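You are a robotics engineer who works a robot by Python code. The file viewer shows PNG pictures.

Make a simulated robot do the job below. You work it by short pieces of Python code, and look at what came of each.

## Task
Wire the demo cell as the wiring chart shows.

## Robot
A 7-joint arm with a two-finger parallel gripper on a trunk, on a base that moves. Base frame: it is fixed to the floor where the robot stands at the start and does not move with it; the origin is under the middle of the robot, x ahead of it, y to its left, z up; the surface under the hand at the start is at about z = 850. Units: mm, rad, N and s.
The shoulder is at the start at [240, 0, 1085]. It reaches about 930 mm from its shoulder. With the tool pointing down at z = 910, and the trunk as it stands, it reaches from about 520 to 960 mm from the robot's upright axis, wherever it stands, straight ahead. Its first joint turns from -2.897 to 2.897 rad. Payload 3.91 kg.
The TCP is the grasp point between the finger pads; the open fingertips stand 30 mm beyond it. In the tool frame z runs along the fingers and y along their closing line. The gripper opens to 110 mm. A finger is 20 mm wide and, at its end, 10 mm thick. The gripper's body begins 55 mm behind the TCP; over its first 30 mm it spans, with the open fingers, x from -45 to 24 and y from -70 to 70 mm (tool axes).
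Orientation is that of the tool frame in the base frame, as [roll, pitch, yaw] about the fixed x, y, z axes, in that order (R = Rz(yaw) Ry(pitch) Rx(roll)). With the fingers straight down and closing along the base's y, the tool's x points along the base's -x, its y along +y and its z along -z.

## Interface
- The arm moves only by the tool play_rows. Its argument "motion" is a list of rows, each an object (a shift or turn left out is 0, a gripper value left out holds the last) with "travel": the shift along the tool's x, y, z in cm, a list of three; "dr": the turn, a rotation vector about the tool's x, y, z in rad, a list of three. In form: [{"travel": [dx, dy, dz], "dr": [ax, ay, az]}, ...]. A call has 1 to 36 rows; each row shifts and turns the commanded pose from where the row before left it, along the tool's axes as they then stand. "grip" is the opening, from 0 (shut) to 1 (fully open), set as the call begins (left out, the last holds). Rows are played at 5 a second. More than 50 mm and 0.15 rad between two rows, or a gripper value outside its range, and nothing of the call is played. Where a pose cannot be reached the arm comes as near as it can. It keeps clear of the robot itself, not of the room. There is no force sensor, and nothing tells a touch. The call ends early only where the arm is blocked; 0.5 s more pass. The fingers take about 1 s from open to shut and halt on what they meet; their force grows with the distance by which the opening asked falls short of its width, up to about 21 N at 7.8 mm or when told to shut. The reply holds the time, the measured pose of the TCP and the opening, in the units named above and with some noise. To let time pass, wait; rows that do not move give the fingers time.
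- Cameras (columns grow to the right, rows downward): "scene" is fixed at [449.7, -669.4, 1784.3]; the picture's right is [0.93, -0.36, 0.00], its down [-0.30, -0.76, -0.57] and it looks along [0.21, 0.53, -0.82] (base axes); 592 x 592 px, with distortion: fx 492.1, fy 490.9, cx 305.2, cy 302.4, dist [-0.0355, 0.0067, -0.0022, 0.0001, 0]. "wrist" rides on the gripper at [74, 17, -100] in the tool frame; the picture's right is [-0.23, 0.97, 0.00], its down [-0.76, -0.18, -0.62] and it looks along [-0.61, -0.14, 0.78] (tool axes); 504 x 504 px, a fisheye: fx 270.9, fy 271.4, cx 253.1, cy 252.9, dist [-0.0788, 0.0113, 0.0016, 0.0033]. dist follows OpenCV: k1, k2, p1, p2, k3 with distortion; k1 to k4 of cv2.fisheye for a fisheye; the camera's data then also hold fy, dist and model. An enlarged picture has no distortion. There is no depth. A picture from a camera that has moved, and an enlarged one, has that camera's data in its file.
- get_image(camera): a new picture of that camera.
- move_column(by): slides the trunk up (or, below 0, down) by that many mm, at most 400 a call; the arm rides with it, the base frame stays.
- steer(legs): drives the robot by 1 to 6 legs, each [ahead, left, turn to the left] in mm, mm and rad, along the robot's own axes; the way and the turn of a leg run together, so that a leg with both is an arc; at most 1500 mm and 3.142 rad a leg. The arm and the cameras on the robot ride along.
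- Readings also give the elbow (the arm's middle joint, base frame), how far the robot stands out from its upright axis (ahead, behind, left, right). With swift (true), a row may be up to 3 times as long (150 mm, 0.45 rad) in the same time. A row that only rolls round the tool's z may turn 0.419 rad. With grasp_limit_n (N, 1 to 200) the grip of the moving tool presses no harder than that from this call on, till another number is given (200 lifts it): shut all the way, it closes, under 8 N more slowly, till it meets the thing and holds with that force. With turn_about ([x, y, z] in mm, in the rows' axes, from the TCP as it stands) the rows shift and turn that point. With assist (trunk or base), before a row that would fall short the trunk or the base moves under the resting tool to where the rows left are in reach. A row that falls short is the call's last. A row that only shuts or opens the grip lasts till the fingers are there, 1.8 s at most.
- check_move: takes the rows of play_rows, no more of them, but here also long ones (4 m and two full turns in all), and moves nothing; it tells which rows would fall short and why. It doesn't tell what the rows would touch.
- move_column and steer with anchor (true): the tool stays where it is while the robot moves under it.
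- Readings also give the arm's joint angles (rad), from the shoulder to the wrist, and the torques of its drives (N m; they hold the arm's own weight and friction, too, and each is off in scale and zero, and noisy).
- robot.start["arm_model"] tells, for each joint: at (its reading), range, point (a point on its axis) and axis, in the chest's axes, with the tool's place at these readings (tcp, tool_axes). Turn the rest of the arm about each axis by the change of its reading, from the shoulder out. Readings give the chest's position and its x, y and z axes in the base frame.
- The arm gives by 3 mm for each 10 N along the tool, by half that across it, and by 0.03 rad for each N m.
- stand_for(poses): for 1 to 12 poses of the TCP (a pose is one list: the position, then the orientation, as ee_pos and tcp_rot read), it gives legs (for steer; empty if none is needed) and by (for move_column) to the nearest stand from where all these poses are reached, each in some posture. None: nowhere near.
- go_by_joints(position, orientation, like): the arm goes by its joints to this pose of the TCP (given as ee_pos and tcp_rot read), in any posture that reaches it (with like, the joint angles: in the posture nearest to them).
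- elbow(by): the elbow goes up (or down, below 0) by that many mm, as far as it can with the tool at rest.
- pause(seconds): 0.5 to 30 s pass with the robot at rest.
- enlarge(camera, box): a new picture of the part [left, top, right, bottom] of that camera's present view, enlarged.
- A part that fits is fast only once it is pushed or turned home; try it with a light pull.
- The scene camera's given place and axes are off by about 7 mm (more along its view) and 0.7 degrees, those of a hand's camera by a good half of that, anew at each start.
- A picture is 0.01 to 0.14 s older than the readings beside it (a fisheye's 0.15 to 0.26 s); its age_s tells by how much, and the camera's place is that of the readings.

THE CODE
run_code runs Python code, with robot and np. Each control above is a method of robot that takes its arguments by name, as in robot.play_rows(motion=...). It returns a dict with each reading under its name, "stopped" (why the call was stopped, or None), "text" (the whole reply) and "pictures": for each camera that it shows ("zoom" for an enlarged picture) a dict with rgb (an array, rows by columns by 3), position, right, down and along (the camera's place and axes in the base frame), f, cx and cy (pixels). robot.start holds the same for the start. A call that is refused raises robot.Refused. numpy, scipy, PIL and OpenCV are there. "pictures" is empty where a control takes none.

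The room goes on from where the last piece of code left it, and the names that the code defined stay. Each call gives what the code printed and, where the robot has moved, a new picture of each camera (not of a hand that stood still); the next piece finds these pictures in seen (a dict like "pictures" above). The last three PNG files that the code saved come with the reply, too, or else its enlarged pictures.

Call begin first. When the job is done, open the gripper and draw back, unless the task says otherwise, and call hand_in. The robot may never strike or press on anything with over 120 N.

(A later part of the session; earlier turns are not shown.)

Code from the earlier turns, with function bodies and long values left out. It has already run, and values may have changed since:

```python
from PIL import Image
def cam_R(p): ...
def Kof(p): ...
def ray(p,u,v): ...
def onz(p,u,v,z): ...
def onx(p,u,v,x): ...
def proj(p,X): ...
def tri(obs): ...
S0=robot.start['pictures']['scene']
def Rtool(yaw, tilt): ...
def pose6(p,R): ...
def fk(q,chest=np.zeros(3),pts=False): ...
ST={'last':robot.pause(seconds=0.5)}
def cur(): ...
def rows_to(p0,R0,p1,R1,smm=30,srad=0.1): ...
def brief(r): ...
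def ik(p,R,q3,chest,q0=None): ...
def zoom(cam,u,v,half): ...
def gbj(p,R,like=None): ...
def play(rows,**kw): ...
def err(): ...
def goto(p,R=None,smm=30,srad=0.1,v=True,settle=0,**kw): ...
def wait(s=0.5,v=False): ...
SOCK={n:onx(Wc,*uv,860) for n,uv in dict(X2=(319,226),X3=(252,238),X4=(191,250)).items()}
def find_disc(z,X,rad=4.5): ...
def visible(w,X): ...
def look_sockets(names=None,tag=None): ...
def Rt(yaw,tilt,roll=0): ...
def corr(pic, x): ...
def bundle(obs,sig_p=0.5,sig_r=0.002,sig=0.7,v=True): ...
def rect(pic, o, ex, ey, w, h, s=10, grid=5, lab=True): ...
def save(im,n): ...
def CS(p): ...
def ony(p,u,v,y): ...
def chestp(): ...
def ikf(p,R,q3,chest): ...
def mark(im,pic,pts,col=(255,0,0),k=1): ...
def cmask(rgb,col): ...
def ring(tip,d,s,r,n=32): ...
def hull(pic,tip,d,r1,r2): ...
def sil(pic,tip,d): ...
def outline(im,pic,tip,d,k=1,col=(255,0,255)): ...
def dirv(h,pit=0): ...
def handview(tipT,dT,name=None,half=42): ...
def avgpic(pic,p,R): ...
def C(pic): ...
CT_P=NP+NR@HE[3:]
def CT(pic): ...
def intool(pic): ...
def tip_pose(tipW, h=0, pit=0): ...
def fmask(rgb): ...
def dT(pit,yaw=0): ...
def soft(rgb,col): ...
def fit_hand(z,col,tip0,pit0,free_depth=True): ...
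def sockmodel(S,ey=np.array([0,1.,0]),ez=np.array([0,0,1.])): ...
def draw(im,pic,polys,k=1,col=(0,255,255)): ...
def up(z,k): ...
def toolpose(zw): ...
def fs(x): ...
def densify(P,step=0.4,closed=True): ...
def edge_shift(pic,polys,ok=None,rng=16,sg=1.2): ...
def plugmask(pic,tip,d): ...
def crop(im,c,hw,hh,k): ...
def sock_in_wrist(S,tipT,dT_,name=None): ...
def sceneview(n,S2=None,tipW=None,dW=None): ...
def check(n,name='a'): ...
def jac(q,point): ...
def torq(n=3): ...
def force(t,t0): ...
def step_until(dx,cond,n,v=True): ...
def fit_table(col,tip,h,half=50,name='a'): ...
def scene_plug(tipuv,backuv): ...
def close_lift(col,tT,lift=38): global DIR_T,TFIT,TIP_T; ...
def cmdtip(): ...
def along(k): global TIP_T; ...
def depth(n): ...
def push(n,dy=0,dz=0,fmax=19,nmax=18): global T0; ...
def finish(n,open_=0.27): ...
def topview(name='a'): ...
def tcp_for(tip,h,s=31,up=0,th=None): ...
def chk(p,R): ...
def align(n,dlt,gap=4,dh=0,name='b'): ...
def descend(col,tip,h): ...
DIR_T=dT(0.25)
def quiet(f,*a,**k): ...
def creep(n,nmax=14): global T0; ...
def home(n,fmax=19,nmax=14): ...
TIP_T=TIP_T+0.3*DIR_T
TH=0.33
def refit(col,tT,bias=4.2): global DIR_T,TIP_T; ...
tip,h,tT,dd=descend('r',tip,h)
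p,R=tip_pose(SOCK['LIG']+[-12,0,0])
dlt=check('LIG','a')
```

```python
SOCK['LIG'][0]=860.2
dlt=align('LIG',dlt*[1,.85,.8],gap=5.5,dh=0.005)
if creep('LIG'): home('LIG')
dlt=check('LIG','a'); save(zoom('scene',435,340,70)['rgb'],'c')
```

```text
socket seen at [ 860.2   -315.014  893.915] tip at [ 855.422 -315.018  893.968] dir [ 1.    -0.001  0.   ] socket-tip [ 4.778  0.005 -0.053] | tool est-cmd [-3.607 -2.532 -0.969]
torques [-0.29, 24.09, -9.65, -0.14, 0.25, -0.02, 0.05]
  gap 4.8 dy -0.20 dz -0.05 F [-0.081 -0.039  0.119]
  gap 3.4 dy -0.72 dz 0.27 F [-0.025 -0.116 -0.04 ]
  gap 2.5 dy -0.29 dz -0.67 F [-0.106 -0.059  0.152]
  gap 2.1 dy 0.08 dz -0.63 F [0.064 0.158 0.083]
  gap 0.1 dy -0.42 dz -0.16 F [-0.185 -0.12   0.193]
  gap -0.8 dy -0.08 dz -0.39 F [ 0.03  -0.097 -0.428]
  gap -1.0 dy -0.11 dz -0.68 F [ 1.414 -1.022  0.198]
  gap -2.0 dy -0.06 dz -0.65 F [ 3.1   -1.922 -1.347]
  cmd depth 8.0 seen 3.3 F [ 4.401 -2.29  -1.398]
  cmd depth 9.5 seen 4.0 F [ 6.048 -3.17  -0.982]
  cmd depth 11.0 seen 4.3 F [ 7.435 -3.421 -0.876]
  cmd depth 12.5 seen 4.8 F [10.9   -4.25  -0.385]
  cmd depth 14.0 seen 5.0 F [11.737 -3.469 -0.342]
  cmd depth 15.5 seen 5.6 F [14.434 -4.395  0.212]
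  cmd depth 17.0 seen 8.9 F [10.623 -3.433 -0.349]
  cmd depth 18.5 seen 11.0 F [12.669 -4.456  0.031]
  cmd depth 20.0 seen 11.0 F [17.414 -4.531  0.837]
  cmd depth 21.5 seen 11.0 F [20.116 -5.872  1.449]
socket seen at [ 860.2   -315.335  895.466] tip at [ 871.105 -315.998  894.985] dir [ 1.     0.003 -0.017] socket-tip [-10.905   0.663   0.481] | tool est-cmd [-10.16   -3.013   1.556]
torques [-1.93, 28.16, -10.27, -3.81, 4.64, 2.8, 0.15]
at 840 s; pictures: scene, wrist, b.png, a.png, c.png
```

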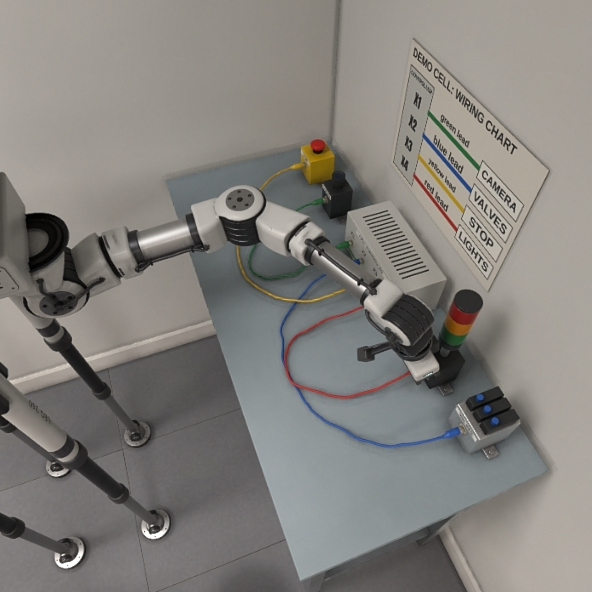

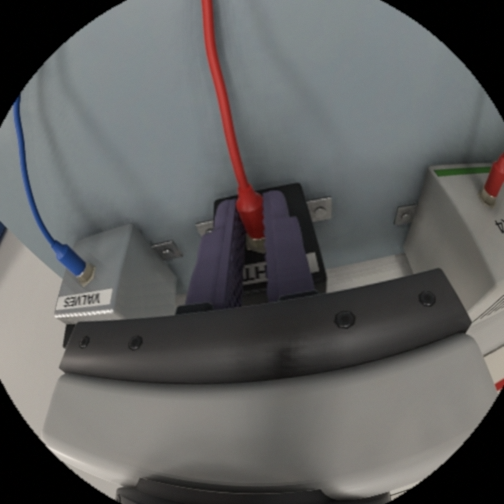

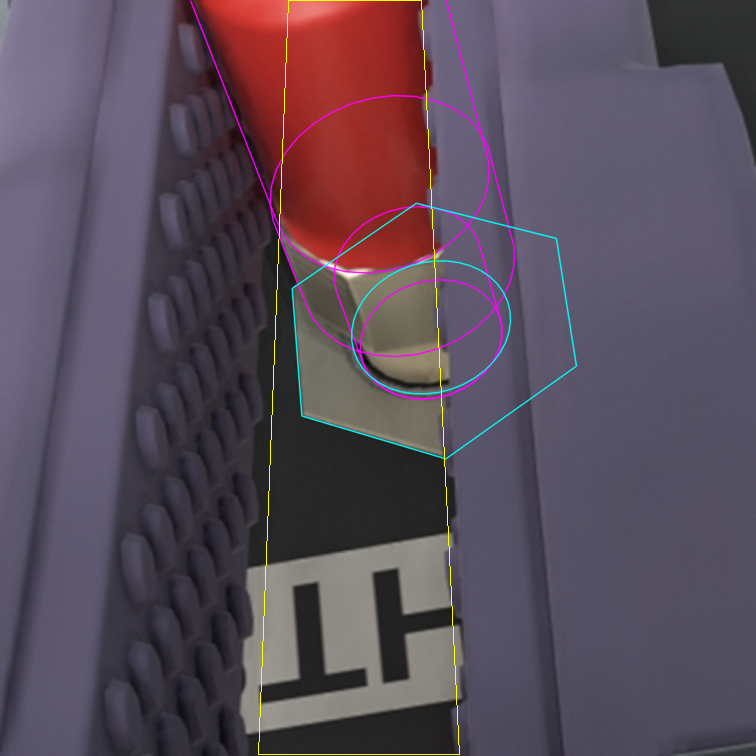

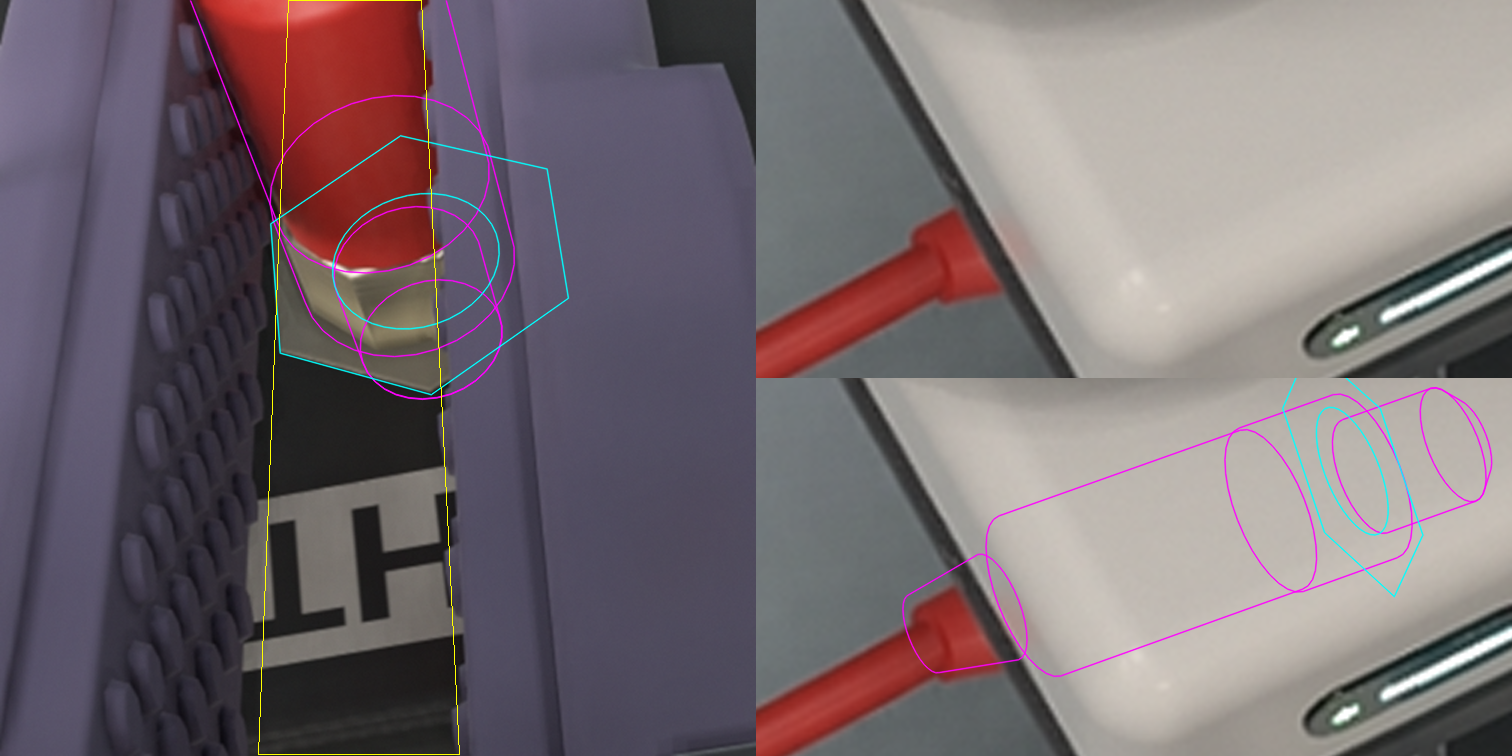

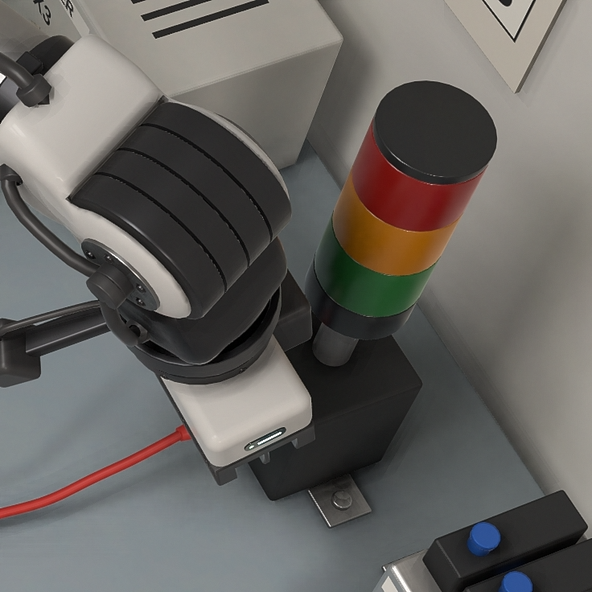

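```python
finish('LIG')
goto([700,-320,1020],Rtool(0,0.3)); goto([560,-400,1100],Rtool(0,0.1),grip=1.0); wait(2)
ims=[]
for n in ['X1','X2','X3','X4','CAM','VAL','STO','LIG']:
    zs=CS(zoom('scene',*proj(CS(S0),SOCK[n]+[-20,0,0])[0],49)); c=proj(zs,SOCK[n]+[-15,0,6])[0]
    ims.append(crop(up(zs,2),c,180,180,2))
save(np.vstack([np.hstack(ims[:4]),np.hstack(ims[4:])]),'c')
```

```text
pull: F [-6.167  0.781 -0.352] depth 10.2
press: F [19.437 -4.694  0.514] depth 10.6
t=867.7 pos=[788.9, -315.5, 969.3] rot=[3.135, 0.306, 3.14] w=43.4 q=[-0.154, 1.745, 1.562, 1.443, -1.447, -1.524, -1.293] elbow=[595.6, 21.3, 1147.4] stopped=None err [-4.213 -2.78  -0.571] [ 0.006 -0.003 -0.005]
t=869.8 pos=[697.1, -321.4, 1021.0] rot=[3.135, 0.306, 3.133] w=43.4 q=[-0.201, 1.841, 1.468, 1.709, -1.546, -1.623, -1.504] elbow=[587.9, 34.6, 1183.0] stopped=None err [-2.9 -1.4  1. ] [ 0.006 -0.006 -0.007]
t=871.6 pos=[554.3, -401.6, 1100.0] rot=[3.137, 0.105, 3.137] w=110.0 q=[0.056, 1.927, 1.332, 1.635, -1.847, -1.796, -1.745] elbow=[571.6, -54.3, 1219.2] stopped=None err [-5.7 -1.6 -0. ] [ 0.005 -0.005 -0.004]
at 874 s; pictures: scene, wrist, a.png, b.png, c.png
```

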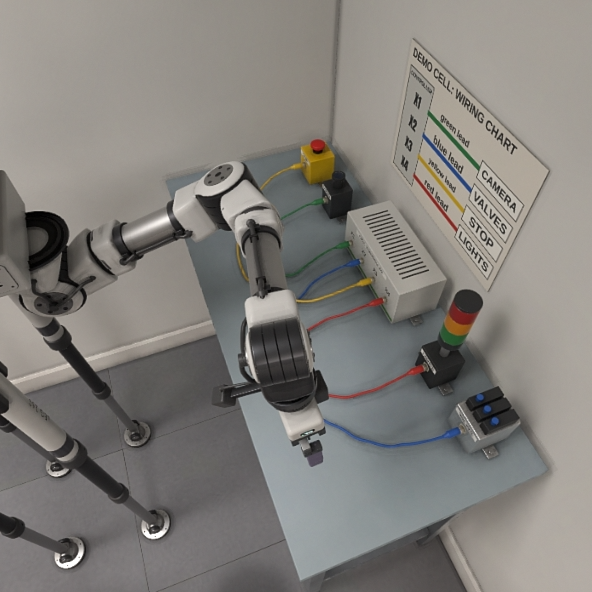

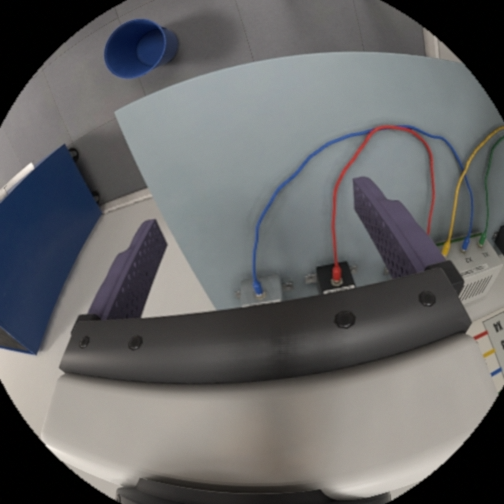

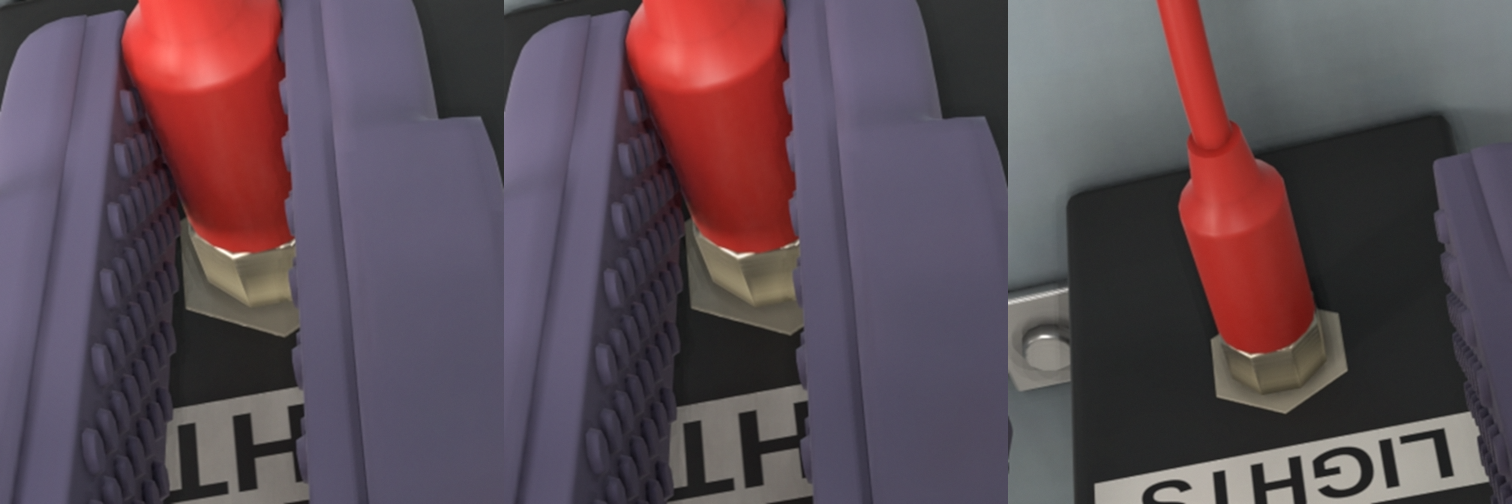

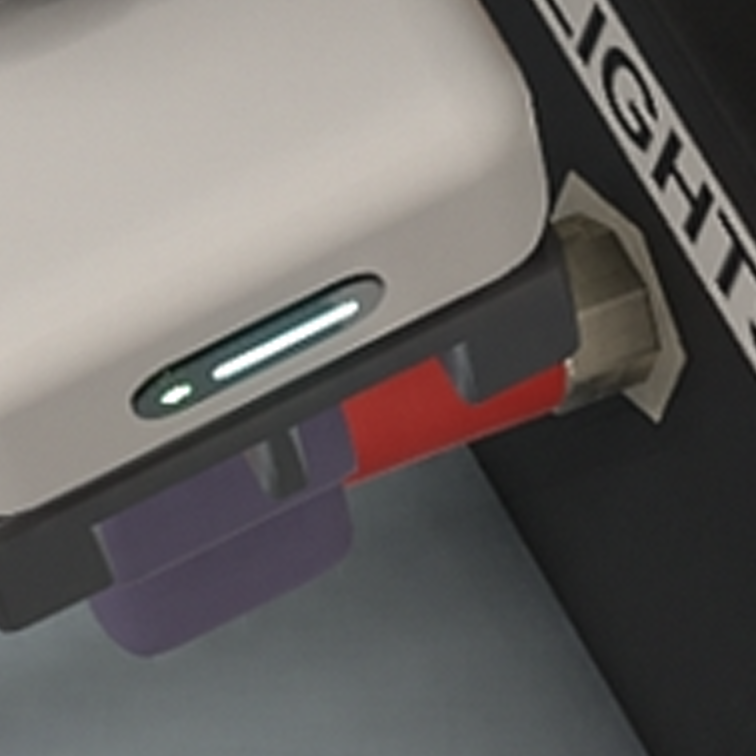

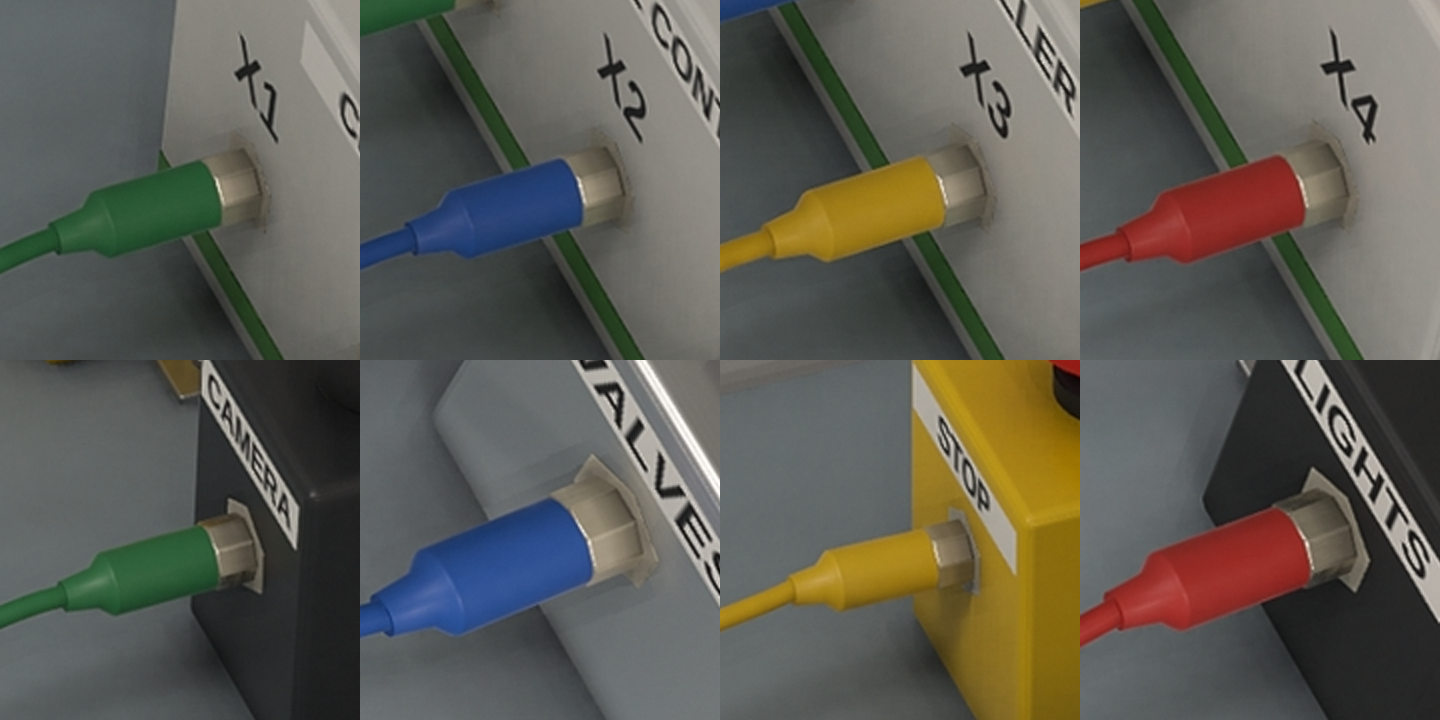

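```python
z=CS(robot.enlarge(camera='scene',box=[380,30,570,300])['pictures']['zoom'])
c=onx(z,290,300,988); save(rect(z,c,[0,-1,0],[0,0,-1],520,400,1.8,grid=0),'a')
z=robot.enlarge(camera='scene',box=[280,125,380,225])['pictures']['zoom']
import glob
f=glob.glob('**/005_zoom.png',recursive=True); print(f)
save(np.hstack([np.array(Image.open(f[0]).convert('RGB')),z['rgb']]) if f else z['rgb'],'b')
print(brief(wait(1)))
```

```text
['pics/005_zoom.png']
t=874.6 pos=[554.6, -401.9, 1099.6] rot=[3.136, 0.103, 3.135] w=110.0 q=[0.056, 1.927, 1.332, 1.635, -1.845, -1.796, -1.744] elbow=[571.6, -54.3, 1219.2] stopped=None
at 875 s; pictures: scene, wrist, a.png, b.png
```

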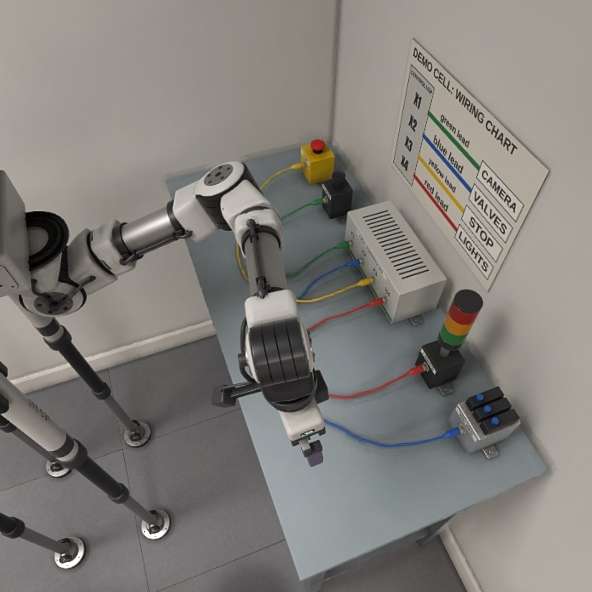

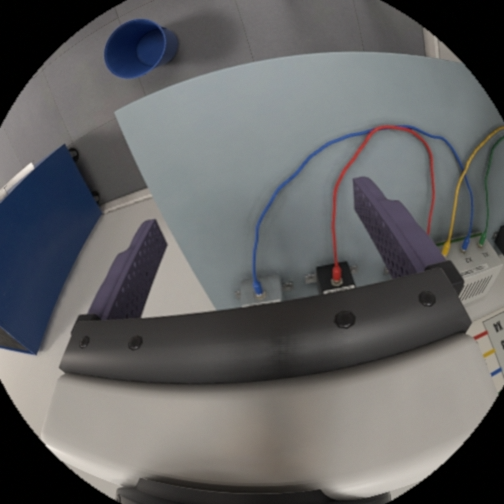

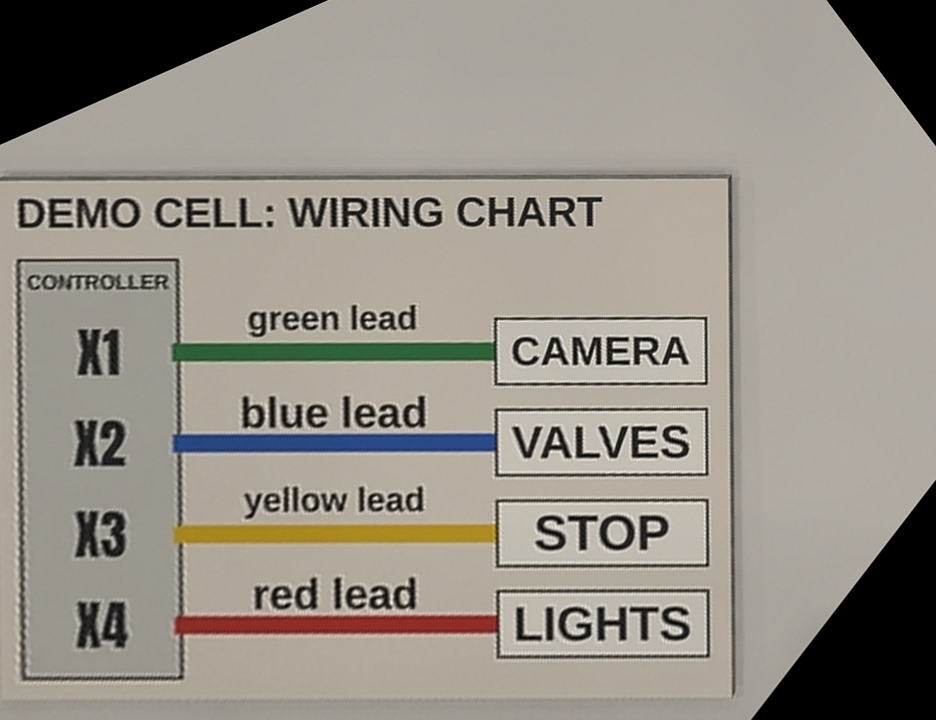

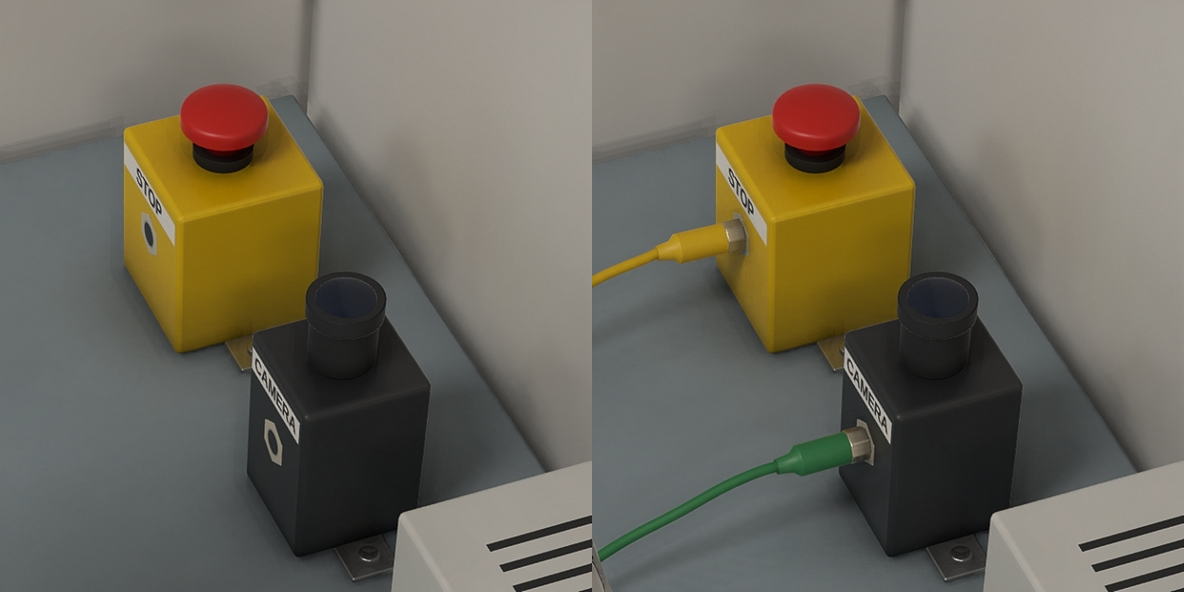

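Request:
hand_in()

```text
Handed in.
```

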